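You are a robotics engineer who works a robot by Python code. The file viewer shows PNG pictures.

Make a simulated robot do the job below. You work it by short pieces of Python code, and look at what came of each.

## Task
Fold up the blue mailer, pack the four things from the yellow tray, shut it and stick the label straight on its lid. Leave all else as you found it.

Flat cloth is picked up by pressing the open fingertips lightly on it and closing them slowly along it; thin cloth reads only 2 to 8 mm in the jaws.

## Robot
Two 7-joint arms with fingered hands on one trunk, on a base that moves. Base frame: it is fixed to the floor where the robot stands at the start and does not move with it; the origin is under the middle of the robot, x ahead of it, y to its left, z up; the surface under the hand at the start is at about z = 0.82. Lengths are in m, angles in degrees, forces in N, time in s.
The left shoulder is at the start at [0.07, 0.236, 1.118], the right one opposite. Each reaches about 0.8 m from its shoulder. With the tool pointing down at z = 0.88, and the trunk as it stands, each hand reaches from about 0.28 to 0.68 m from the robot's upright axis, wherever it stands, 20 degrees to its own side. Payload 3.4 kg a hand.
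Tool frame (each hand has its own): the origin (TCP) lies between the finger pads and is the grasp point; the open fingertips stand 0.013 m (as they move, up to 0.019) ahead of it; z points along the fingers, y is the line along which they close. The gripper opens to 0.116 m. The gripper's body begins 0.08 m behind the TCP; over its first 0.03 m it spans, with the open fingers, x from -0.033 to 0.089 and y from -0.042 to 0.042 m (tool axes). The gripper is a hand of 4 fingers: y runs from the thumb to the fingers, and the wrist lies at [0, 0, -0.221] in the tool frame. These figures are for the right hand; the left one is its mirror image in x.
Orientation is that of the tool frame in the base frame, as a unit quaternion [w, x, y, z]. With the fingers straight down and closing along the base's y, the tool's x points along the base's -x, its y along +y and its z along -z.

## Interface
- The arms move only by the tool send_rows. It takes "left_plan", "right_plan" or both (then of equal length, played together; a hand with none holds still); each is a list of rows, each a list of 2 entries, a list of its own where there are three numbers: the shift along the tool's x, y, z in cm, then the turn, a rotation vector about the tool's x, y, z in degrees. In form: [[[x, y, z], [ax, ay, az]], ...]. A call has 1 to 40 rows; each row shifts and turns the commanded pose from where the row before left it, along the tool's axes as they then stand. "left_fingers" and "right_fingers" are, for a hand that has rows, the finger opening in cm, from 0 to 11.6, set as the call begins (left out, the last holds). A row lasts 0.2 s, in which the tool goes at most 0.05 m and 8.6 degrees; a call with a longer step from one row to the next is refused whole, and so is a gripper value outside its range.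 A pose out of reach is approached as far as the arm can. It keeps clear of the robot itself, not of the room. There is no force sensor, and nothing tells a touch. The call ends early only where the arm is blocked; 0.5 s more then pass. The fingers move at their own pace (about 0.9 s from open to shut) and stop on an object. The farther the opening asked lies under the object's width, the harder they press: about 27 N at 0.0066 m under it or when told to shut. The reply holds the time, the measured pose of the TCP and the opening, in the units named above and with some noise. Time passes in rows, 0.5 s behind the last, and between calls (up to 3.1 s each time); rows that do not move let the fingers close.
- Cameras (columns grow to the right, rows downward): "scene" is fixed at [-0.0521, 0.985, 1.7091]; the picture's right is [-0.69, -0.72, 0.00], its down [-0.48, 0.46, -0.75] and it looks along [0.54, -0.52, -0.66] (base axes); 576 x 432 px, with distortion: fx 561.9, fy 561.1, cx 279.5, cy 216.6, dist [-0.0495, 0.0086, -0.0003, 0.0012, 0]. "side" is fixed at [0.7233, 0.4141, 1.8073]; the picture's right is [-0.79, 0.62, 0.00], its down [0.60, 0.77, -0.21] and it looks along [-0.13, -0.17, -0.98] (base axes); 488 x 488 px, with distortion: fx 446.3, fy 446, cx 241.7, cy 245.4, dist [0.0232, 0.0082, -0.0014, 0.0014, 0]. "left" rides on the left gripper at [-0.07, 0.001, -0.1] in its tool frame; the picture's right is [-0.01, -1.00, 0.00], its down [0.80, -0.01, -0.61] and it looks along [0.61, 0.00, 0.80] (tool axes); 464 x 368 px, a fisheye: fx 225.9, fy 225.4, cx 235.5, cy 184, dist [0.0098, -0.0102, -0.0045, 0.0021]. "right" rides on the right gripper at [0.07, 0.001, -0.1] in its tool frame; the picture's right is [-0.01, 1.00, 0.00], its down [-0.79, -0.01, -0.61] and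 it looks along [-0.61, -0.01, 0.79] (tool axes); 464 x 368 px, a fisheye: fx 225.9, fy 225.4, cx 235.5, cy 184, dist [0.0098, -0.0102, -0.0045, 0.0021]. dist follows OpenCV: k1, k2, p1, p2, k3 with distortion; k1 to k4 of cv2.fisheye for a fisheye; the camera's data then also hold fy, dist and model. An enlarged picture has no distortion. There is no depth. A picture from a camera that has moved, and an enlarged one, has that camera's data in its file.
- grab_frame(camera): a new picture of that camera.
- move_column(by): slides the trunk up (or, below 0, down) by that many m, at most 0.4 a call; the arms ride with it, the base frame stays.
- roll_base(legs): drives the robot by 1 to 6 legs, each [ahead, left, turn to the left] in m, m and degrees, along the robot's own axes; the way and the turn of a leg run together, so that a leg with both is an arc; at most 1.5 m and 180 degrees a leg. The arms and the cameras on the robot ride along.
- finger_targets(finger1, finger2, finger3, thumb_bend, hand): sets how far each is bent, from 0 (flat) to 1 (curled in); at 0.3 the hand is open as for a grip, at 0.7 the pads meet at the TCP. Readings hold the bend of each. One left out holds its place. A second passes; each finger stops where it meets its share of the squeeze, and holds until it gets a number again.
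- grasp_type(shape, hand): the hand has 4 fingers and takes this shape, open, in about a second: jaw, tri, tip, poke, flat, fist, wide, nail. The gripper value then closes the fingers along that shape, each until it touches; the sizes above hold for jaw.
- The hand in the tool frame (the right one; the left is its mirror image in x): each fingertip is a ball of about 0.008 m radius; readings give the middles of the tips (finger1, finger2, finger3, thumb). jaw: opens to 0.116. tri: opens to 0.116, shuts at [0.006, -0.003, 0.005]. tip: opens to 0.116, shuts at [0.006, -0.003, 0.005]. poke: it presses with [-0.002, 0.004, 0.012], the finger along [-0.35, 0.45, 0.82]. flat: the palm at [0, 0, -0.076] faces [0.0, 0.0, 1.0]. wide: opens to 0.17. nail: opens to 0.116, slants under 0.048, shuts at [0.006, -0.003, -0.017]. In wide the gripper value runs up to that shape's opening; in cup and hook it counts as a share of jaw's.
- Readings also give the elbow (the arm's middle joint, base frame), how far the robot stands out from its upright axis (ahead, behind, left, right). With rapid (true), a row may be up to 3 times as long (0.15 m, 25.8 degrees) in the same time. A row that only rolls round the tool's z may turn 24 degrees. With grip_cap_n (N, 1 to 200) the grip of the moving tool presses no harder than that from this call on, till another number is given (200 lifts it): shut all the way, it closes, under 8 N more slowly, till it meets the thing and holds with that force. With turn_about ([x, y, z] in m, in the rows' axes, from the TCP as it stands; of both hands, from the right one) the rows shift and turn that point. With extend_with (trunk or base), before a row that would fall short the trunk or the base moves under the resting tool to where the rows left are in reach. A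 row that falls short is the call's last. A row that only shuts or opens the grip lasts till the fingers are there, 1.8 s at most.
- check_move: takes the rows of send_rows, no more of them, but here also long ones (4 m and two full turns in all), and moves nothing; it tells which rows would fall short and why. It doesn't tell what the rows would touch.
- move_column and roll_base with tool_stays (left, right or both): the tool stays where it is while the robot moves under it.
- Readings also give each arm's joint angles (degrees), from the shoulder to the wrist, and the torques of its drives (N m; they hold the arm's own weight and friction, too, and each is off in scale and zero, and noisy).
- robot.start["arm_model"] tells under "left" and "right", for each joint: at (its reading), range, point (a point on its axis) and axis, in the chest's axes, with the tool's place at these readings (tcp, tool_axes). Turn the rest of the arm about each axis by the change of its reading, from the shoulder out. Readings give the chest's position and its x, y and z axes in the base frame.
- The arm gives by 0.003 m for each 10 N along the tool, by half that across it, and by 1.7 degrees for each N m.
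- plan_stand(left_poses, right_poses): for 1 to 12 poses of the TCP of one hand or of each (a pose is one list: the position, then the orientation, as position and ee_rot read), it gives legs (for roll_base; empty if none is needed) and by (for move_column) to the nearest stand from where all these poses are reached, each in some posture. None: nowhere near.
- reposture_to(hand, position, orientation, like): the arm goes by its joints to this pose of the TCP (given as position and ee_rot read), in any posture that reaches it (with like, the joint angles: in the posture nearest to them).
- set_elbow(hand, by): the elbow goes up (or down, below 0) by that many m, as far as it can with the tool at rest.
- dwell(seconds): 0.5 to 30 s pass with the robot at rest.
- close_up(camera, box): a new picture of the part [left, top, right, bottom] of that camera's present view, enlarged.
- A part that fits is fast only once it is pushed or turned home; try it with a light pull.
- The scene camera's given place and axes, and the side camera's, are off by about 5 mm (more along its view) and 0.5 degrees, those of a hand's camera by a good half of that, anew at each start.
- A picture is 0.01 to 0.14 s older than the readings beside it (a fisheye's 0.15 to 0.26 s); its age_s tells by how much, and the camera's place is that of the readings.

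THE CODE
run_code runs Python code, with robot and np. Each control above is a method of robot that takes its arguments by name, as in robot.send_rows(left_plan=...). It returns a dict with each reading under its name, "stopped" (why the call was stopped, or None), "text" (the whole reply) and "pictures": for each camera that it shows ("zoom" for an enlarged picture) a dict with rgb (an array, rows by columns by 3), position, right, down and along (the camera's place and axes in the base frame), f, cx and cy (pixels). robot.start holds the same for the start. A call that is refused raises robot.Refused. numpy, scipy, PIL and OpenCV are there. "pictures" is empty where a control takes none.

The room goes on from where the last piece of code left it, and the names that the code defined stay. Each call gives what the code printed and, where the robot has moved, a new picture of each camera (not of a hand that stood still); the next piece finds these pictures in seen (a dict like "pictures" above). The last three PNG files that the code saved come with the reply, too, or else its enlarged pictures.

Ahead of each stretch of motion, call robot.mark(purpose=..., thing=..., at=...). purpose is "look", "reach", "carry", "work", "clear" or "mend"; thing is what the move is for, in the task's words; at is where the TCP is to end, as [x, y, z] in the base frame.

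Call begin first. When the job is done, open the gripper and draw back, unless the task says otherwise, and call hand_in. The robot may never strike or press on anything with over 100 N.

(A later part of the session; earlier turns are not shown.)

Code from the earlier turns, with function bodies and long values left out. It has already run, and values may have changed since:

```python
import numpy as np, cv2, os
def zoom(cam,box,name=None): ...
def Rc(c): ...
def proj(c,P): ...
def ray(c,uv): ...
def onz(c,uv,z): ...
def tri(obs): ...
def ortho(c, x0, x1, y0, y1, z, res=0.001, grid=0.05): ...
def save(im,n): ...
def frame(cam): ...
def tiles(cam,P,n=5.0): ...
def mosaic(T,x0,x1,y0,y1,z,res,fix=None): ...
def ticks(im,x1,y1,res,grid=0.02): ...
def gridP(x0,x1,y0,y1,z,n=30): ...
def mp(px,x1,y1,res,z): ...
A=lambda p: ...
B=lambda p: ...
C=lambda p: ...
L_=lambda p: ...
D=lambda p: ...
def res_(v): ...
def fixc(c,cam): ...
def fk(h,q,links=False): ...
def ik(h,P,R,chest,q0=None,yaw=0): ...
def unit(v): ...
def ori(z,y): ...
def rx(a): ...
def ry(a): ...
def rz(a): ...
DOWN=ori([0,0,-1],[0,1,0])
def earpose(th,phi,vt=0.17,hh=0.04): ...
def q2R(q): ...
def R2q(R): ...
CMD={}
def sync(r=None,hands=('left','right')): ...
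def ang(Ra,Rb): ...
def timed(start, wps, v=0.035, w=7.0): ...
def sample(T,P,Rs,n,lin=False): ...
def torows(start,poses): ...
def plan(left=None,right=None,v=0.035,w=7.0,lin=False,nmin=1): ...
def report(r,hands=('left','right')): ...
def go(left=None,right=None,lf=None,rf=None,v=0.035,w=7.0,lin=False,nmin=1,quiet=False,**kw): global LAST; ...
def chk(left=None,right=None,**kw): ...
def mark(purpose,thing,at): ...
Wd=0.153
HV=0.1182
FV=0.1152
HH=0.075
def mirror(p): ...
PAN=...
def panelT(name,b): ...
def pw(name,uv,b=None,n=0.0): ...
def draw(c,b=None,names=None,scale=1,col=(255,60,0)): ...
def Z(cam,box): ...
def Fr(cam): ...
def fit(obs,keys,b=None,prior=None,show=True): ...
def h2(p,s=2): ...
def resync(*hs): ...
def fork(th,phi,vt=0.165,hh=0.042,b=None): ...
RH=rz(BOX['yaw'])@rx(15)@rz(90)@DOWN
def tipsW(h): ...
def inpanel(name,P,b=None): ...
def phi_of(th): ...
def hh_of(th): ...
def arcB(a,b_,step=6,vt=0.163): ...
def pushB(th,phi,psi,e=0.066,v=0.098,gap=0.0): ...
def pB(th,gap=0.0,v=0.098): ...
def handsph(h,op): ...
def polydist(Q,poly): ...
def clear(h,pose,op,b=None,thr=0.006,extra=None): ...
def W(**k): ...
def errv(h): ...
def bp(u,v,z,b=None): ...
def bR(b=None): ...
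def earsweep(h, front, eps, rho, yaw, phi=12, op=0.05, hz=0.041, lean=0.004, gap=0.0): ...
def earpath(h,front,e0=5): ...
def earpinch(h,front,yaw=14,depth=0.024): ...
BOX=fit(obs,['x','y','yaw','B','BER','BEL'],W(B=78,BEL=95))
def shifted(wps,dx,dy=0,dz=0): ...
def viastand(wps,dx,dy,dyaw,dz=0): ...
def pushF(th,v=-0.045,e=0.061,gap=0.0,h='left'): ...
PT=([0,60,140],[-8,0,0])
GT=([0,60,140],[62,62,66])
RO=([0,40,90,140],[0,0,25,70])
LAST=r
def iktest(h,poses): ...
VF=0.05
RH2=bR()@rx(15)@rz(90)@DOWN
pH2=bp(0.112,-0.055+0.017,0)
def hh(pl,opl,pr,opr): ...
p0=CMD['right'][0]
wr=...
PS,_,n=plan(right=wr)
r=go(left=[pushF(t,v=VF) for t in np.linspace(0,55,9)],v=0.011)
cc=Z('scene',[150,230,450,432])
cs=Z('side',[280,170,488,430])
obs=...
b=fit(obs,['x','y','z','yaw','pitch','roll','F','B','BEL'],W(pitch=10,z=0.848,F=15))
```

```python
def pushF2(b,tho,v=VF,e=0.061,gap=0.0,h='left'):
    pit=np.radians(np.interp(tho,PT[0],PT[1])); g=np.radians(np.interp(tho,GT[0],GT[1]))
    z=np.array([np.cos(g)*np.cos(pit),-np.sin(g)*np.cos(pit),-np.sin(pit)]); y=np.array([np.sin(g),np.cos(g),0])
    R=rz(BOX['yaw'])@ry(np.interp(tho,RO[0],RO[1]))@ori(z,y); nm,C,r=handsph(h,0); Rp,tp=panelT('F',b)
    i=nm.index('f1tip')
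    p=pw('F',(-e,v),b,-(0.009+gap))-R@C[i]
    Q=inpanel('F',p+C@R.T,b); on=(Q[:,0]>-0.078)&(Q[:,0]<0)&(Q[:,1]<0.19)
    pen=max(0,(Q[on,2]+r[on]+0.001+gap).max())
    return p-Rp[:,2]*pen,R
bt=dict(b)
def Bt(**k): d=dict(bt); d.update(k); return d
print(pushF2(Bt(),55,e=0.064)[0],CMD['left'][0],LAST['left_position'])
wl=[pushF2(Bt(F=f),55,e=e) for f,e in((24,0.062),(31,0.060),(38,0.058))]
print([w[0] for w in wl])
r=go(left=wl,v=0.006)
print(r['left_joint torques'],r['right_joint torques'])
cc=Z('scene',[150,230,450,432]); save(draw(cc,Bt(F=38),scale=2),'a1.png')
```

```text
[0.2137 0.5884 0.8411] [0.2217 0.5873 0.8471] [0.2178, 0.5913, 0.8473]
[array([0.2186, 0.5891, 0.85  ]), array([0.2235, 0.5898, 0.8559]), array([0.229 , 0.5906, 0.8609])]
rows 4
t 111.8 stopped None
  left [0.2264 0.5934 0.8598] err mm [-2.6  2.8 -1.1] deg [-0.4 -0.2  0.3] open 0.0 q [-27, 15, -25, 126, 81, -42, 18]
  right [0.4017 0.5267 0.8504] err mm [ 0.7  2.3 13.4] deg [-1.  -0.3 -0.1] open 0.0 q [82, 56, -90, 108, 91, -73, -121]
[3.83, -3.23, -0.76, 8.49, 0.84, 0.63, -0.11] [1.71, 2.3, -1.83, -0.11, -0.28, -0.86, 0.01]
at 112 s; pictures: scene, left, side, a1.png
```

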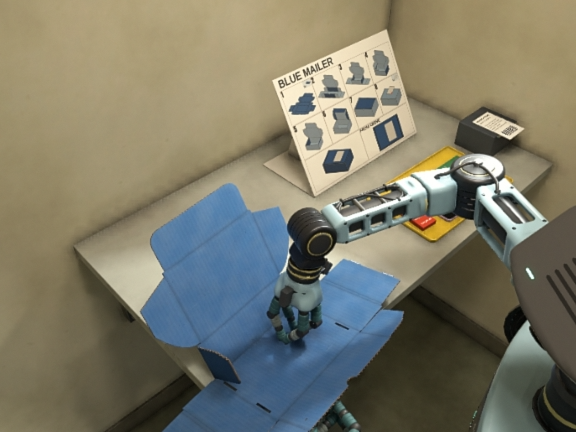

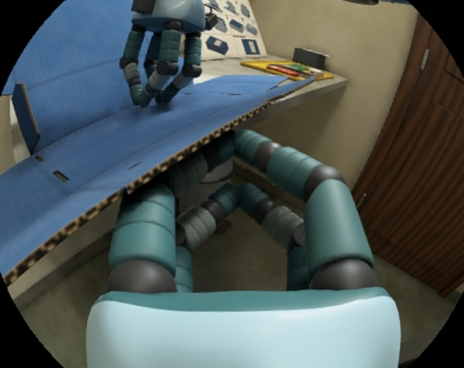

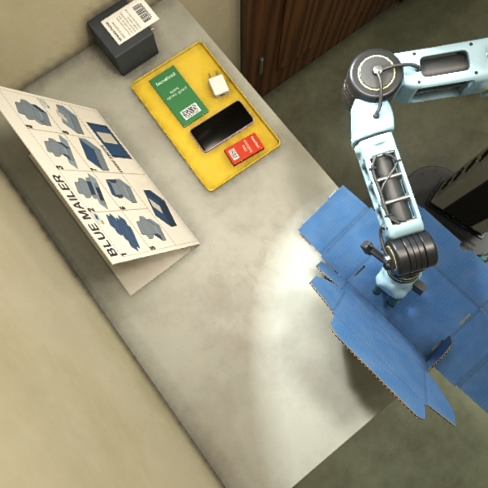

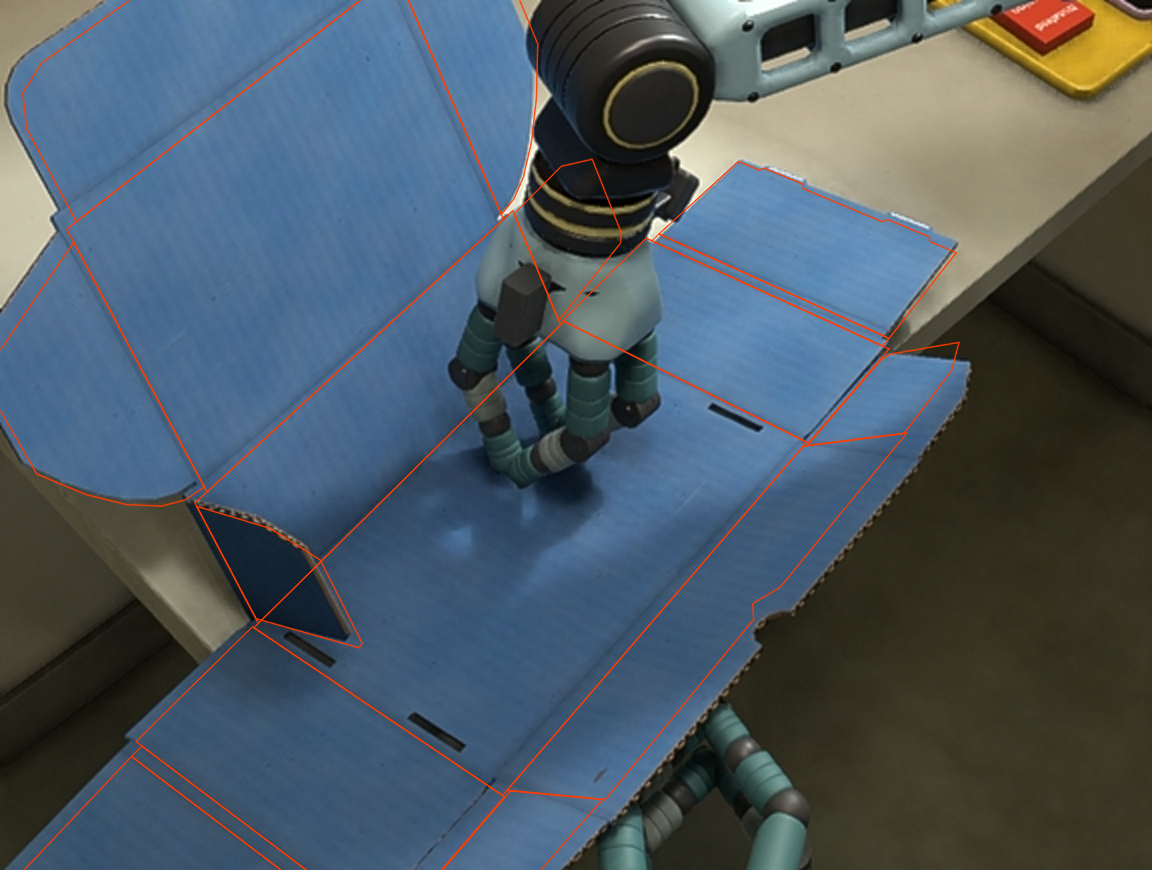

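```python
obs=[(cc,'base',(0.153,HV),h2((249,625))),(cc,'base',(0,HV),h2((495,781))),(cc,'base',(0,-HV),h2((805,440))),(cc,'IR',(0.147,-0.2724),h2((738,161))),(cc,'IR',(0.006,-0.2724),h2((957,242))),(cc,'OL',(0.154,0.1932),h2((126,739))),
(cc,'FER',(-0.057,-0.187),h2((969,363))),(cc,'F',(-HH,-FV),h2((921,456))),(cc,'F',(-HH,0.01),h2((761,646))),(cc,'F',(-HH,-0.01),h2((794,610))),(cc,'lid',(0.377,0.1075),h2((52,218))),(cc,'BEL',(Wd+0.007,0.187),h2((349,636)))]
bt=fit(obs,['x','y','z','yaw','pitch','roll','F','B'],Bt(F=26))
print(inpanel('F',tipsW('left'),bt))
def pitched(p,F,b0=None):
    b0=b0 or bt; d=dict(b0); e=pw('base',(Wd,0),b0); e[2]=0.8215; d.update(pitch=p,roll=0,F=F); d['x']=d['y']=d['z']=0
    o=e-pw('base',(Wd,0),d); d.update(x=o[0],y=o[1],z=o[2]); return d
wl=[pushF2(pitched(p,f),tho,e=e) for p,f,tho,e in((10,36,55,0.060),(9.5,46,60,0.060),(8.5,56,66,0.060),(7,66,73,0.060))]
print([w[0] for w in wl])
r=go(left=wl,v=0.007)
print(r['left_joint torques'],r['right_joint torques'])
cc=Z('scene',[150,230,450,432]); save(draw(cc,pitched(7,66),scale=2),'a1.png')
```

```text
{'x': 0.2951, 'y': 0.5519, 'z': 0.8543, 'yaw': 6.7, 'pitch': 10.7, 'roll': -0.5, 'F': 22.8, 'B': 73.1} res [-1.1, -0.4, -1.2, 3.2, -0.8, -2.0, 0.2, 0.4, -0.3, 3.0, 0.4, -0.8, 0.6, -2.3, 0.2, 0.3, 2.9, -1.3, -0.5, 0.8, -0.3, 0.6, 1.6, -0.1]
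[[-0.0575  0.0494 -0.0093]
 [-0.0425  0.0478 -0.0439]
 [-0.0498  0.0428 -0.048 ]
 [-0.0652  0.046  -0.0133]]
[array([0.2284, 0.5946, 0.8662]), array([0.2338, 0.5954, 0.8731]), array([0.2398, 0.5961, 0.8773]), array([0.2458, 0.5968, 0.8788])]
rows 5
t 113.3 stopped None
  left [0.2434 0.5993 0.8788] err mm [-2.4  2.5 -0. ] deg [-0.4 -0.1  0.6] open 0.0 q [-21, 14, -24, 130, 69, -48, 42]
  right [0.4027 0.5278 0.8496] err mm [ 1.7  3.4 12.6] deg [-1.  -0.5  0. ] open 0.0 q [82, 56, -90, 108, 91, -73, -121]
[4.71, -2.95, 0.03, 7.58, 0.8, 1.0, -0.11] [2.08, 2.63, -1.65, -0.37, 0.22, -1.45, 0.07]
at 113 s; pictures: scene, left, side, a1.png
```

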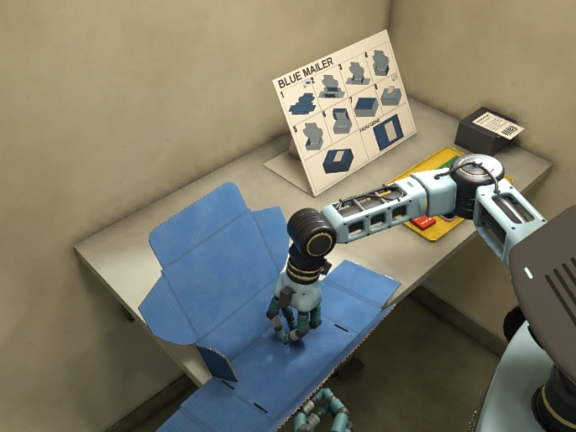

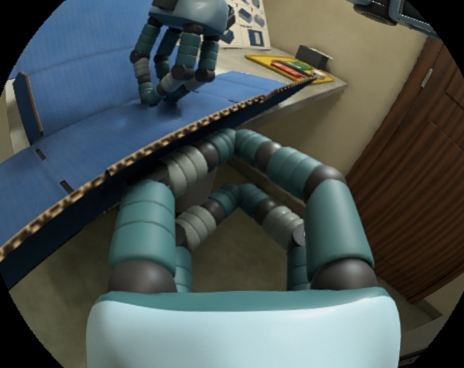

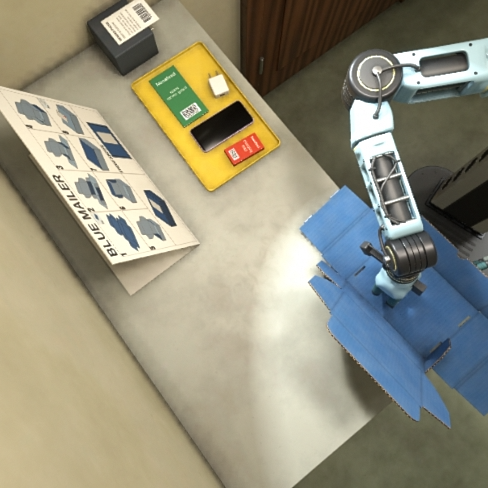

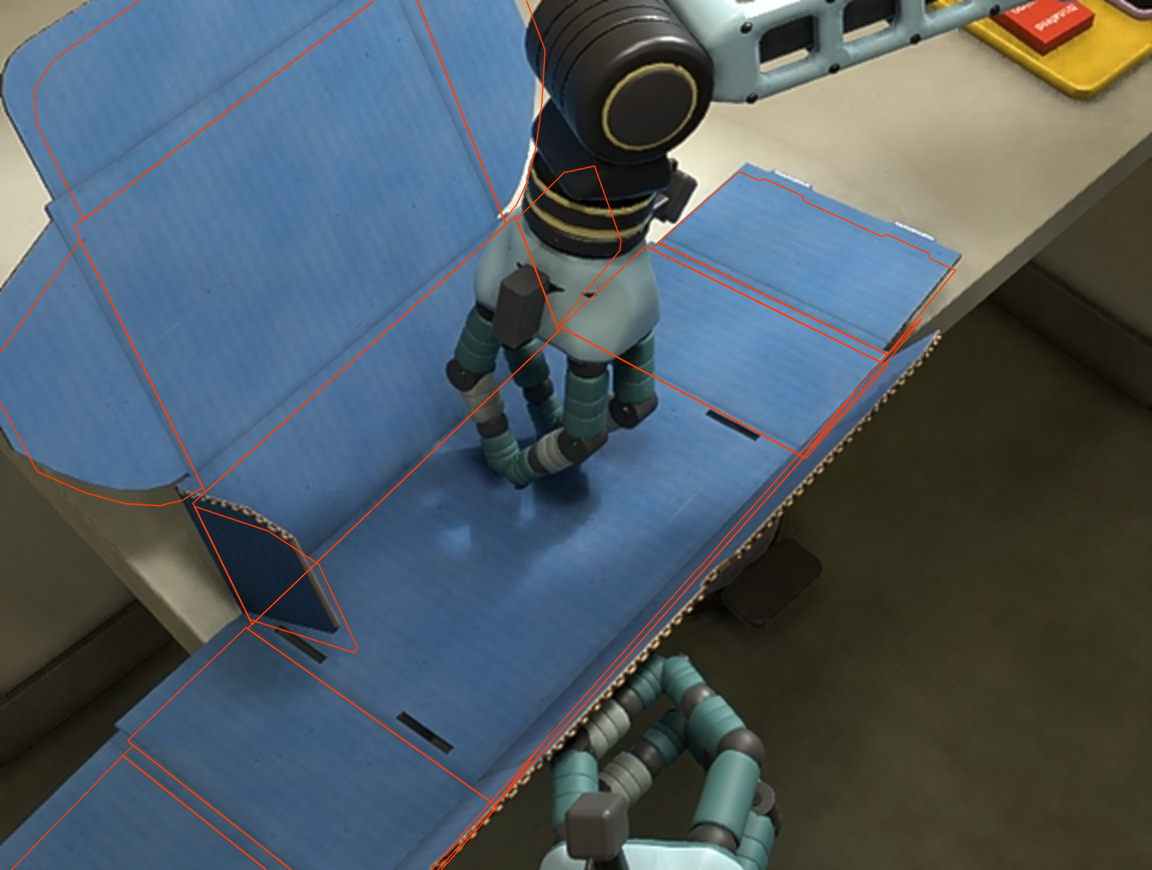

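```python
obs=[(cc,'base',(0.153,HV),h2((241,615))),(cc,'base',(0,-HV),h2((801,448))),(cc,'IR',(0.147,-0.2724),h2((746,163))),(cc,'IR',(0.006,-0.2724),h2((960,255))),(cc,'OL',(0.154,0.1932),h2((115,724))),
(cc,'FER',(-0.057,-0.187),h2((938,333))),(cc,'base',(0.0205,0.1113),h2((450,750))),(cc,'base',(0.052,0.1113),h2((400,715))),(cc,'lid',(0.377,0.1075),h2((46,208))),(cc,'BEL',(Wd+0.007,0.187),h2((338,629)))]
bt=fit(obs,['x','y','z','yaw','pitch','F','B'],Bt(F=52,roll=0))
print(inpanel('F',tipsW('left'),bt))
wl=[pushF2(pitched(p,f),tho,e=e) for p,f,tho,e in((7,66,78,0.060),(5,78,85,0.060),(3,90,94,0.060),(1,101,103,0.060),(0,111,112,0.060))]
print([w[0] for w in wl])
pr=CMD['right'][0]+[0,0,-0.002]
r=go(left=wl,right=[(pr,RH2)],v=0.008)
print(r['left_joint torques'],r['right_joint torques'])
cc=Z('scene',[150,230,450,432]); save(draw(cc,pitched(0,111),scale=2),'a1.png')
```

```text
{'x': 0.298, 'y': 0.5557, 'z': 0.8504, 'yaw': 5.0, 'pitch': 10.1, 'F': 49.0, 'B': 71.4} res [-1.6, 0.6, -1.0, -0.6, -0.4, 3.8, -0.3, 4.3, -0.2, 0.3, 1.4, -0.9, 0.7, 0.5, 0.0, -0.3, 0.3, -1.1, 0.5, -0.8]
[[-0.0574  0.0488 -0.0092]
 [-0.0333  0.0467 -0.0382]
 [-0.0392  0.0416 -0.0442]
 [-0.0625  0.045  -0.0158]]
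[array([0.2508, 0.6017, 0.8798]), array([0.259 , 0.6024, 0.8792]), array([0.2673, 0.6031, 0.8778]), array([0.2746, 0.6037, 0.8754]), array([0.2824, 0.6044, 0.8746])]
rows 6
t 115.0 stopped None
  left [0.2825 0.6051 0.8752] err mm [0.1 0.7 0.6] deg [ 0.2 -0.2  0. ] open 0.0 q [-5, 9, -23, 123, 63, -66, 79]
  right [0.4016 0.5259 0.8411] err mm [0.6 1.5 6.1] deg [-0.7 -0.2 -0.1] open 0.0 q [82, 56, -91, 108, 90, -72, -121]
[5.87, -2.37, 0.35, 5.73, 0.41, 0.85, 0.04] [8.31, 1.19, 4.92, 0.57, 0.45, -0.09, 0.05]
at 115 s; pictures: scene, right, left, side, a1.png
```

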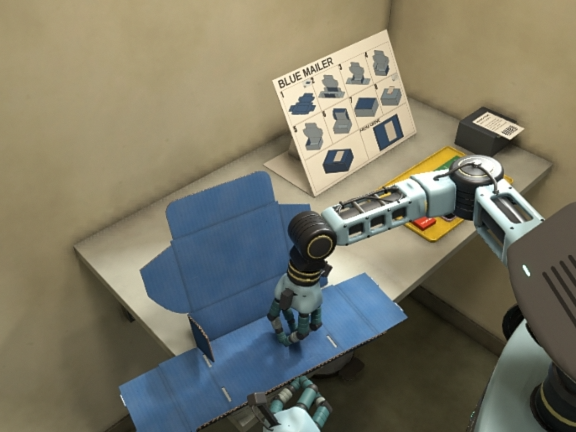

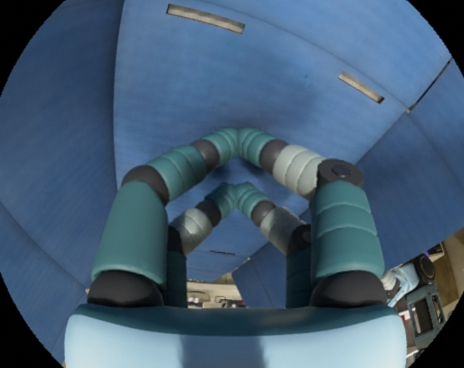

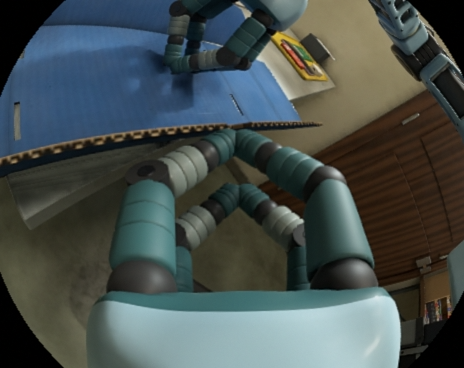

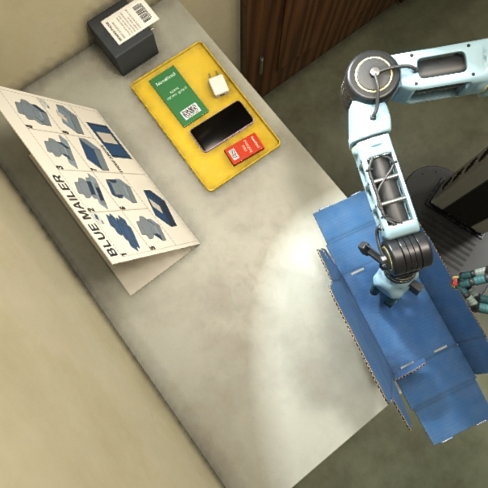

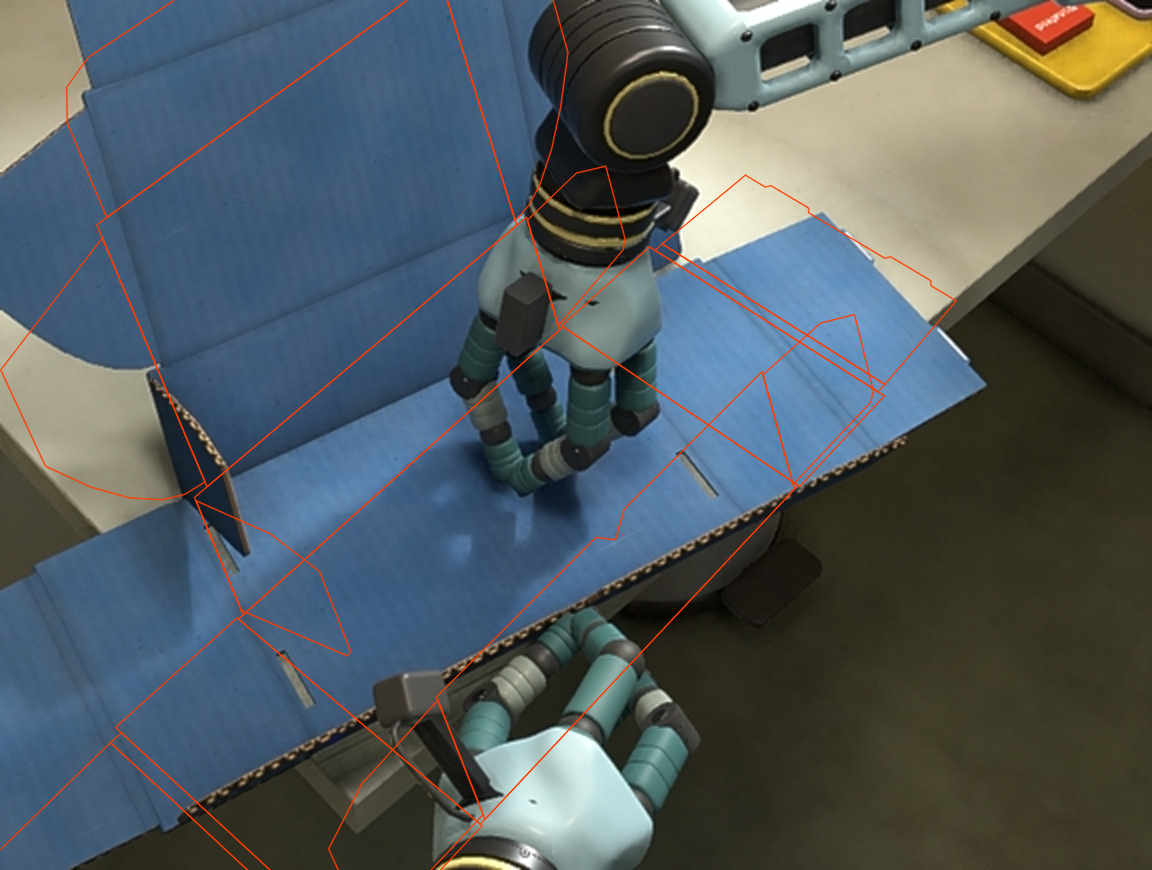

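```python
cs=Z('side',[290,170,488,460]); save(cv2.resize(cs['rgb'],None,fx=2,fy=2,interpolation=cv2.INTER_CUBIC),'a2.png')
obs=[(cc,'base',(0.153,HV),h2((187,497))),(cc,'IR',(0.147,-0.2724),h2((823,212))),(cc,'IR',(0.006,-0.2724),h2((986,384))),(cc,'OL',(0.154,0.1932),h2((34,565))),(cc,'OL',(-0.001,0.1932),h2((163,831))),
(cc,'FER',(-0.057,-0.187),h2((906,438))),(cc,'FEL',(-0.057,0.187),h2((182,816))),(cc,'base',(0.0205,0.1113),h2((311,706))),(cc,'base',(0.052,0.1113),h2((282,652))),(cc,'base',(0.0205,-0.1113),h2((716,495))),(cc,'lid',(0.377,0.1075),h2((83,92))),(cc,'BEL',(Wd+0.007,0.187),h2((247,553)))]
b0=pitched(0,70); b0.update(yaw=-15,x=0.31,y=0.59)
bt=fit(obs,['x','y','yaw','F','B','BEL'],b0)
print(inpanel('F',tipsW('left'),bt)); print(inpanel('base',tipsW('right'),bt))
save(draw(cs,bt,scale=2),'a2.png'); save(draw(cc,bt,scale=2),'a1.png')
print(pw('base',PAN['base'][2],bt)); print(pw('OR',PAN['OR'][2],bt)); print(pw('IL',[(0.006,0.2724),(0.147,0.2724)],bt))
```

```text
{'x': 0.3347, 'y': 0.5863, 'yaw': -13.0, 'F': 62.4, 'B': 70.1, 'BEL': 95.2} res [-4.4, 1.7, -0.5, 0.4, 0.1, 0.8, 0.0, 0.1, 0.7, -0.4, 0.8, 0.1, 4.2, -1.2, 0.1, -0.8, -0.7, -0.4, -0.9, 1.1, -0.1, -0.0, 0.0, 0.1]
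[[-0.0719  0.0129 -0.0042]
 [-0.0612  0.0019 -0.0387]
 [-0.0685 -0.0045 -0.0401]
 [-0.0787  0.0075 -0.0068]]
[[ 0.0791 -0.0626  0.0118]
 [ 0.0671 -0.0268  0.0196]
 [ 0.0761 -0.0237  0.0195]
 [ 0.087  -0.0575  0.0111]]
[[0.308  0.4711 0.8215]
 [0.4571 0.4366 0.8215]
 [0.5104 0.6669 0.8215]
 [0.3614 0.7014 0.8215]]
[[0.3071 0.4713 0.8215]
 [0.2901 0.3983 0.8215]
 [0.4411 0.3633 0.8215]
 [0.4581 0.4364 0.8215]]
[[0.402  0.8503 0.8215]
 [0.5394 0.8185 0.8215]]
at 115 s; pictures: a2.png, a1.png
```

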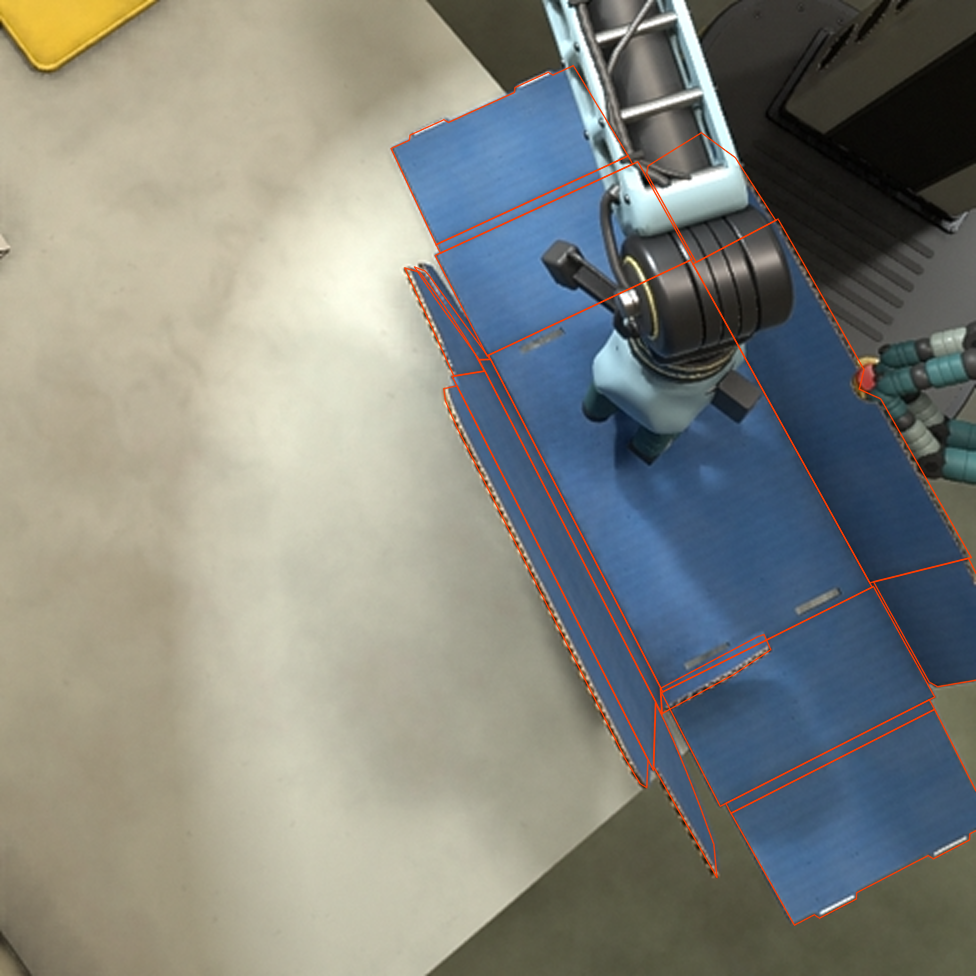

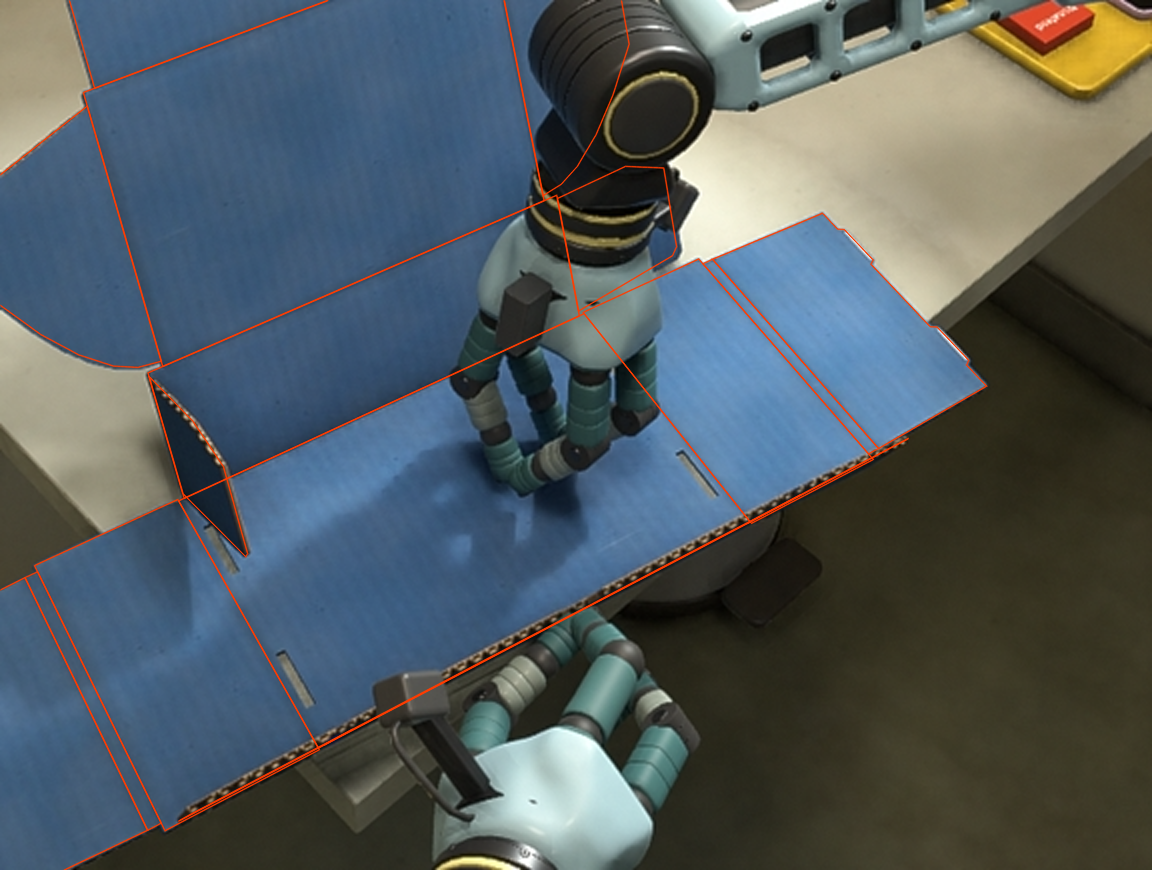

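```python
YO=8.4
BOX=dict(bt)
def pushF2(b,tho,v=VF,e=0.061,gap=0.0,h='left'):
    pit=np.radians(np.interp(tho,PT[0],PT[1])); g=np.radians(np.interp(tho,GT[0],GT[1]))
    z=np.array([np.cos(g)*np.cos(pit),-np.sin(g)*np.cos(pit),-np.sin(pit)]); y=np.array([np.sin(g),np.cos(g),0])
    R=rz(YO)@ry(np.interp(tho,RO[0],RO[1]))@ori(z,y); nm,C,r=handsph(h,0); Rp,tp=panelT('F',b)
    i=nm.index('f1tip')
    p=pw('F',(-e,v),b,-(0.009+gap))-R@C[i]
    Q=inpanel('F',p+C@R.T,b); on=(Q[:,0]>-0.078)&(Q[:,0]<0)&(Q[:,1]<0.19)
    pen=max(0,(Q[on,2]+r[on]+0.001+gap).max())
    return p-Rp[:,2]*pen,R
RH2=bR()@rx(15)@rz(90)@DOWN
pH2=bp(0.116,-0.055+0.017,0); pH2[2]=0.8412
VF=-0.05
tho=lambda f: np.interp(f,[25,62,143],[75,90,140])
for f in (25,45,62,90,110,125,143):
    p=pushF2(W(F=f),tho(f),VF,0.062); print(f,np.round(p[0],3),clear('left',p,0,W(F=f),thr=0.004),clear('right',(pH2,RH2),0,W(F=f)),hh(p,0,(pH2,RH2),0))
wl=[pushF2(W(F=40),90,0.0,0.064),pushF2(W(F=24),75,VF,0.062)]
chk(left=wl+[pushF2(W(F=f),tho(f),VF,0.062) for f in np.linspace(30,143,15)],right=[(pH2,RH2)])
```

```text
25 [0.25  0.55  0.824] ['F/f1tip -0'] ['base/f1tip 1', 'table/f1tip 3'] ('f1tip', 'f1kn', 130)
45 [0.259 0.547 0.845] ['F/f1tip -0'] ['base/f1tip 1', 'table/f1tip 3'] ('f1tip', 'f1kn', 117)
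62 [0.271 0.544 0.859] ['F/f1tip -0'] ['base/f1tip 1', 'table/f1tip 3'] ('f1tip', 'f1kn', 102)
90 [0.295 0.538 0.875] ['F/f1tip 0'] ['base/f1tip 1', 'table/f1tip 3'] ('f1tip', 'f1kn', 75)
110 [0.315 0.533 0.878] ['F/f1tip -0'] ['base/f1tip 1', 'table/f1tip 3'] ('f1tip', 'f1kn', 54)
125 [0.33  0.529 0.876] ['F/f1tip 0'] ['base/f1tip 1', 'table/f1tip 3'] ('f1tip', 'f1kn', 38)
143 [0.345 0.526 0.868] ['F/f1tip 0'] ['base/f1tip 1', 'table/f1tip 3'] ('thtip', 'f1kn', 23)
12 every row is in reach
left fingertips at the last pose, as now bent (base frame): [[0.366, 0.528, 0.868], [0.33, 0.522, 0.857], [0.327, 0.517, 0.865], [0.363, 0.525, 0.876]]
right fingertips at the last pose, as now bent (base frame): [[0.43, 0.508, 0.837], [0.439, 0.544, 0.845], [0.449, 0.542, 0.845], [0.439, 0.507, 0.836]]
at 115 s; pictures: scene, side
```

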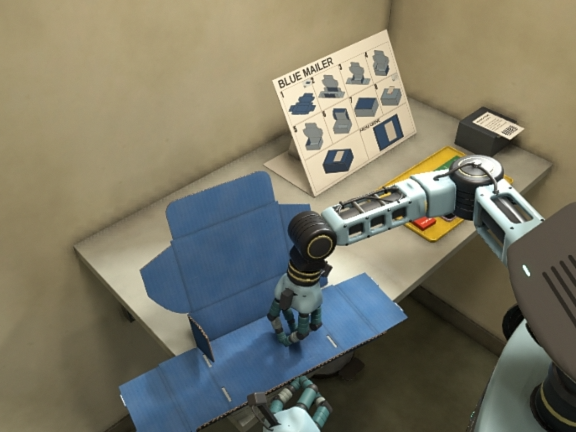

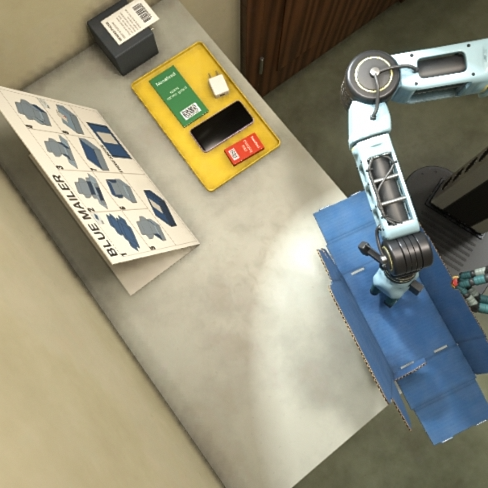

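```python
pH2=bp(0.111,-0.055+0.017,0); pH2[2]=0.8412
resync('left')
mark('mend','blue mailer front wall',wl[-1][0])
wl=[pushF2(W(F=42),92,0.008,0.064)+(0.015,),pushF2(W(F=26),82,-0.005,0.063)+(0.015,),pushF2(W(F=24),75,VF,0.062)+(0.025,)]
r=go(left=wl)
p0=CMD['right'][0]
wr=[(np.array([p0[0],p0[1],0.848]),CMD['right'][1],0.012),(pH2+[0,0,0.007],RH2,0.02),(pH2+[0,0,-0.0115],RH2,0.007)]
mark('mend','blue mailer',pH2)
r=go(right=wr)
print(r['right_joint torques'])
cc=Z('scene',[150,230,450,432]); save(draw(cc,W(F=26),scale=2),'a1.png')
```

```text
rows 6
t 116.8 stopped None
  left [0.2488 0.549  0.8228] err mm [-1.2 -0.8 -0.4] deg [-0.1 -0.   0.1] open 0.0 q [-21, 9, -31, 117, 69, -42, 32]
  right [0.4016 0.5258 0.8411] err mm [0.6 1.4 6.1] deg [-0.7 -0.2 -0.1] open 0.0 q [82, 56, -91, 108, 90, -72, -122]
rows 7
t 118.5 stopped None
  left [0.2478 0.5481 0.8224] err mm [-2.2 -1.7 -0.8] deg [-0.1  0.1 -0. ] open 0.0 q [-20, 9, -31, 117, 69, -42, 32]
  right [0.4343 0.5263 0.8411] err mm [ 0.   2.1 11.4] deg [-0.7 -0.3  0.1] open 0.0 q [81, 55, -90, 104, 85, -70, -101]
[3.98, 0.29, 0.4, 0.61, 0.68, -0.6, 0.09]
at 119 s; pictures: scene, right, left, side, a1.png
```

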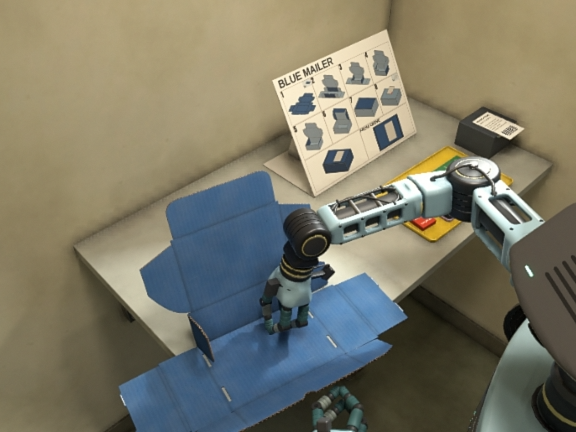

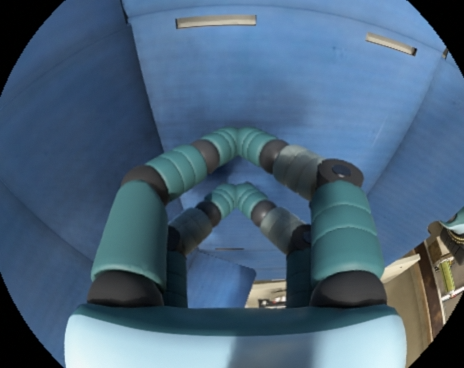

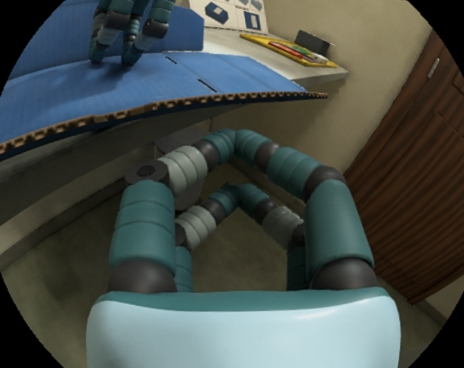

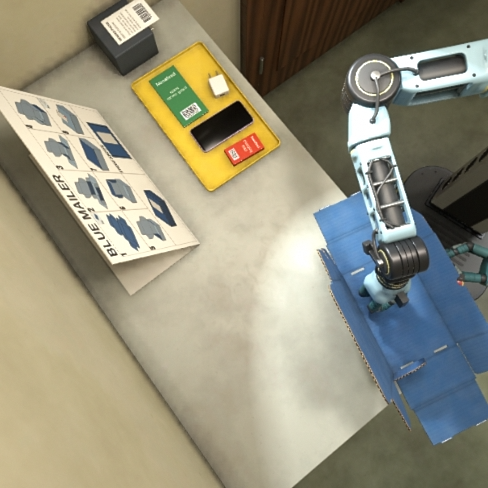

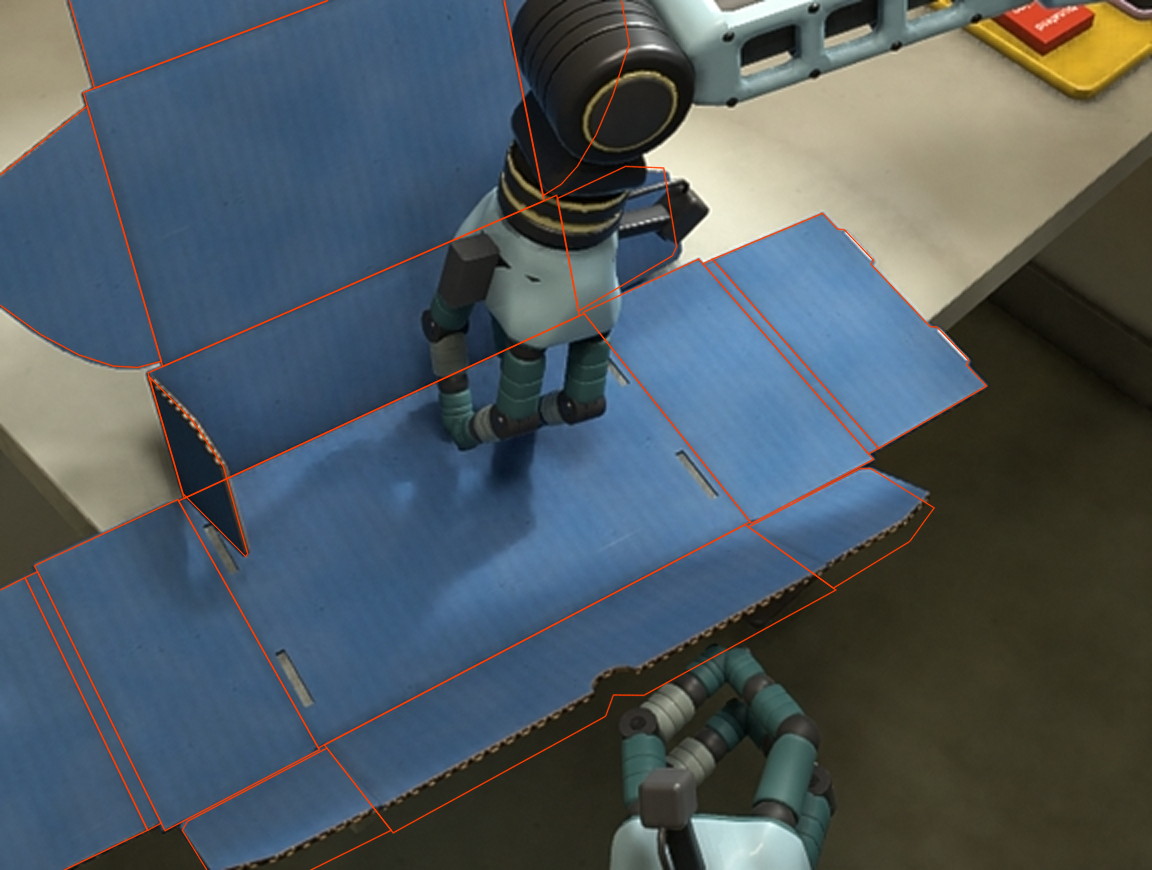

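```python
resync('left')
mark('work','blue mailer front wall',pushF2(W(F=140),140,VF,0.062)[0])
r=go(left=[pushF2(W(F=f),tho(f),VF,0.062) for f in np.linspace(36,104,9)],v=0.010)
print(r['left_joint torques'],r['right_joint torques'])
cc=Z('scene',[150,230,450,432]); save(draw(cc,W(F=104),scale=2),'a1.png')
cs=Z('side',[290,170,488,460]); save(draw(cs,W(F=104),scale=2),'a2.png')
```

```text
rows 9
t 121.0 stopped None
  left [0.3086 0.5358 0.878 ] err mm [-0.6  1.5 -0.2] deg [0.  0.4 0.1] open 0.0 q [-2, -6, -28, 114, 50, -70, 82]
  right [0.4344 0.5263 0.841 ] err mm [ 0.1  2.1 11.3] deg [-0.9 -0.2 -0. ] open 0.0 q [81, 55, -90, 104, 85, -70, -101]
[6.52, -5.11, -0.58, 6.26, 0.28, 1.09, 0.04] [4.24, 0.93, 0.59, 0.44, 0.47, -0.58, 0.09]
at 121 s; pictures: scene, left, side, a1.png, a2.png
```

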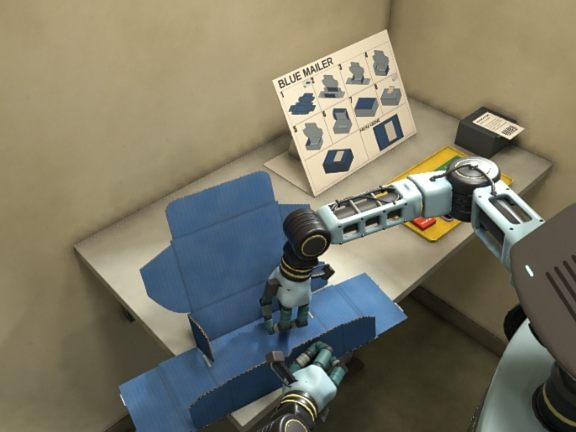

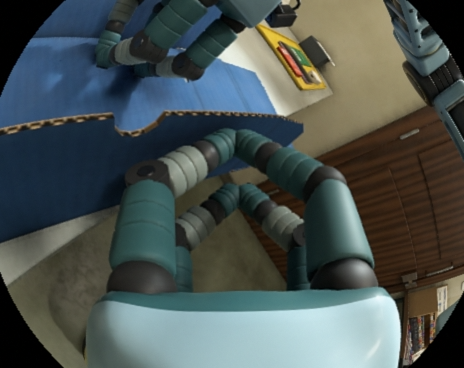

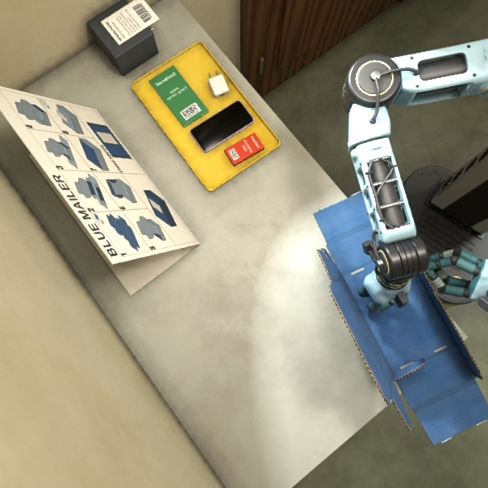

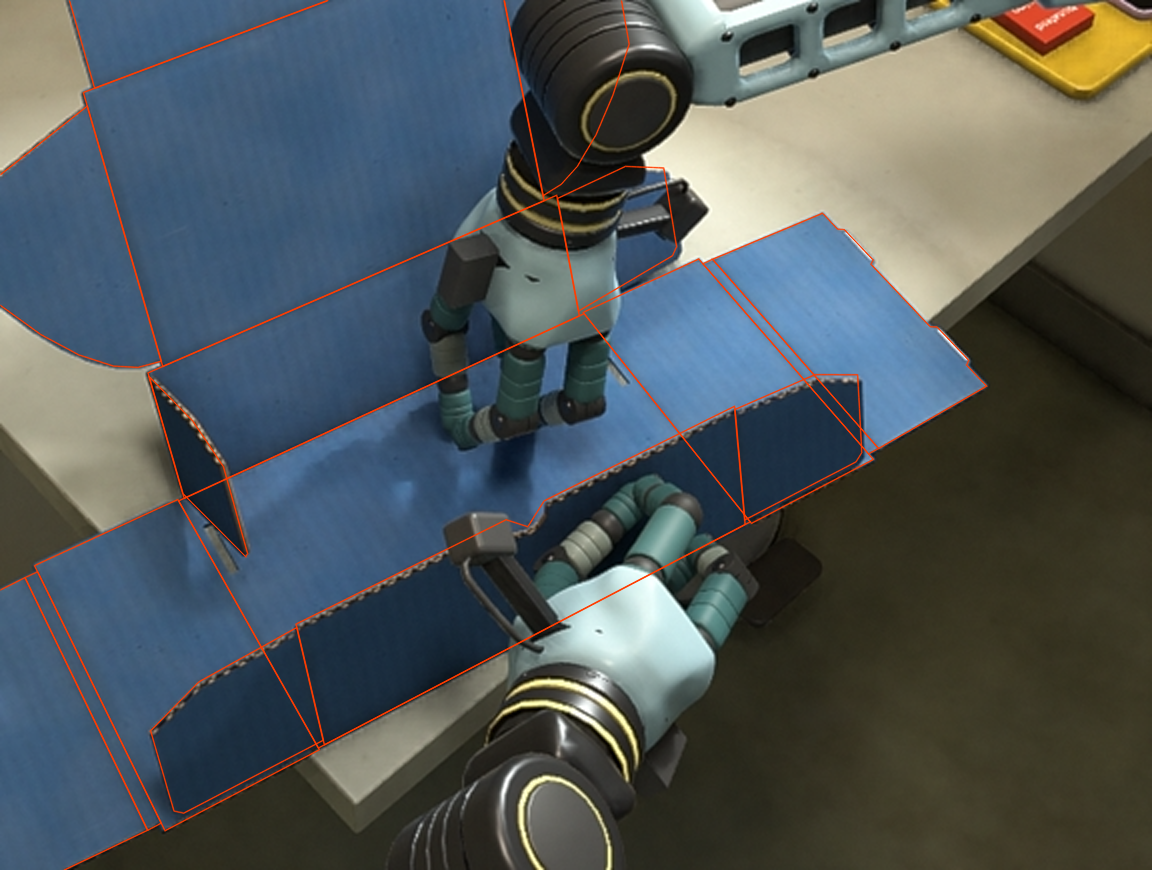

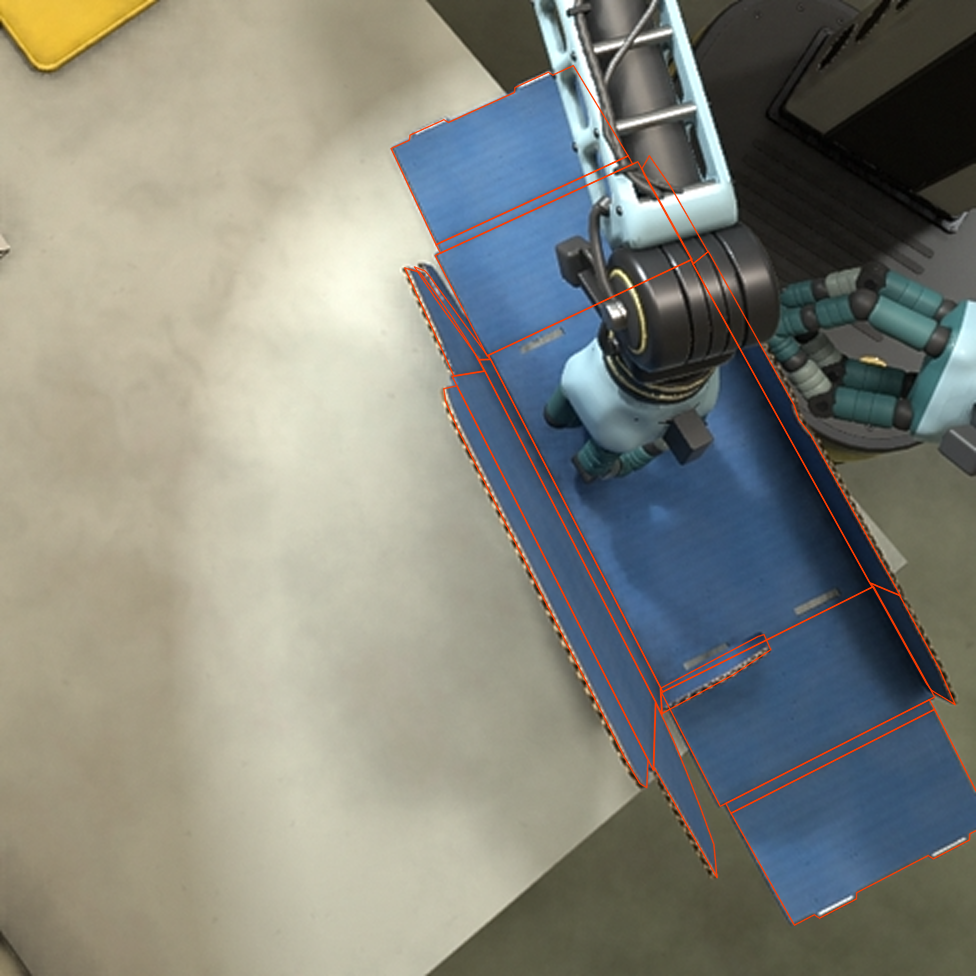

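```python
r=go(left=[pushF2(W(F=f),tho(f),VF,0.062) for f in np.linspace(110,141,6)],v=0.009)
print(r['left_joint torques'],r['right_joint torques'])
cc=Z('scene',[150,230,450,432]); save(draw(cc,W(F=141),scale=2),'a1.png')
save(draw(Fr('left'),W(F=141),scale=2,names=['F','FEL','FER','base']),'a2.png')
```

```text
rows 5
t 122.6 stopped None
  left [0.3442 0.5286 0.8711] err mm [0.4 2.4 1.7] deg [-0.1 -0.  -0.1] open 0.0 q [12, -7, -28, 100, 56, -75, 101]
  right [0.4343 0.5262 0.841 ] err mm [ 0.   2.  11.3] deg [-0.7 -0.3  0.1] open 0.0 q [81, 55, -90, 104, 85, -70, -101]
[8.65, -4.39, 0.81, 4.62, -0.53, 1.31, 0.09] [4.25, 0.58, 0.7, 0.81, 0.63, -0.68, 0.1]
at 123 s; pictures: scene, left, side, a1.png, a2.png
```

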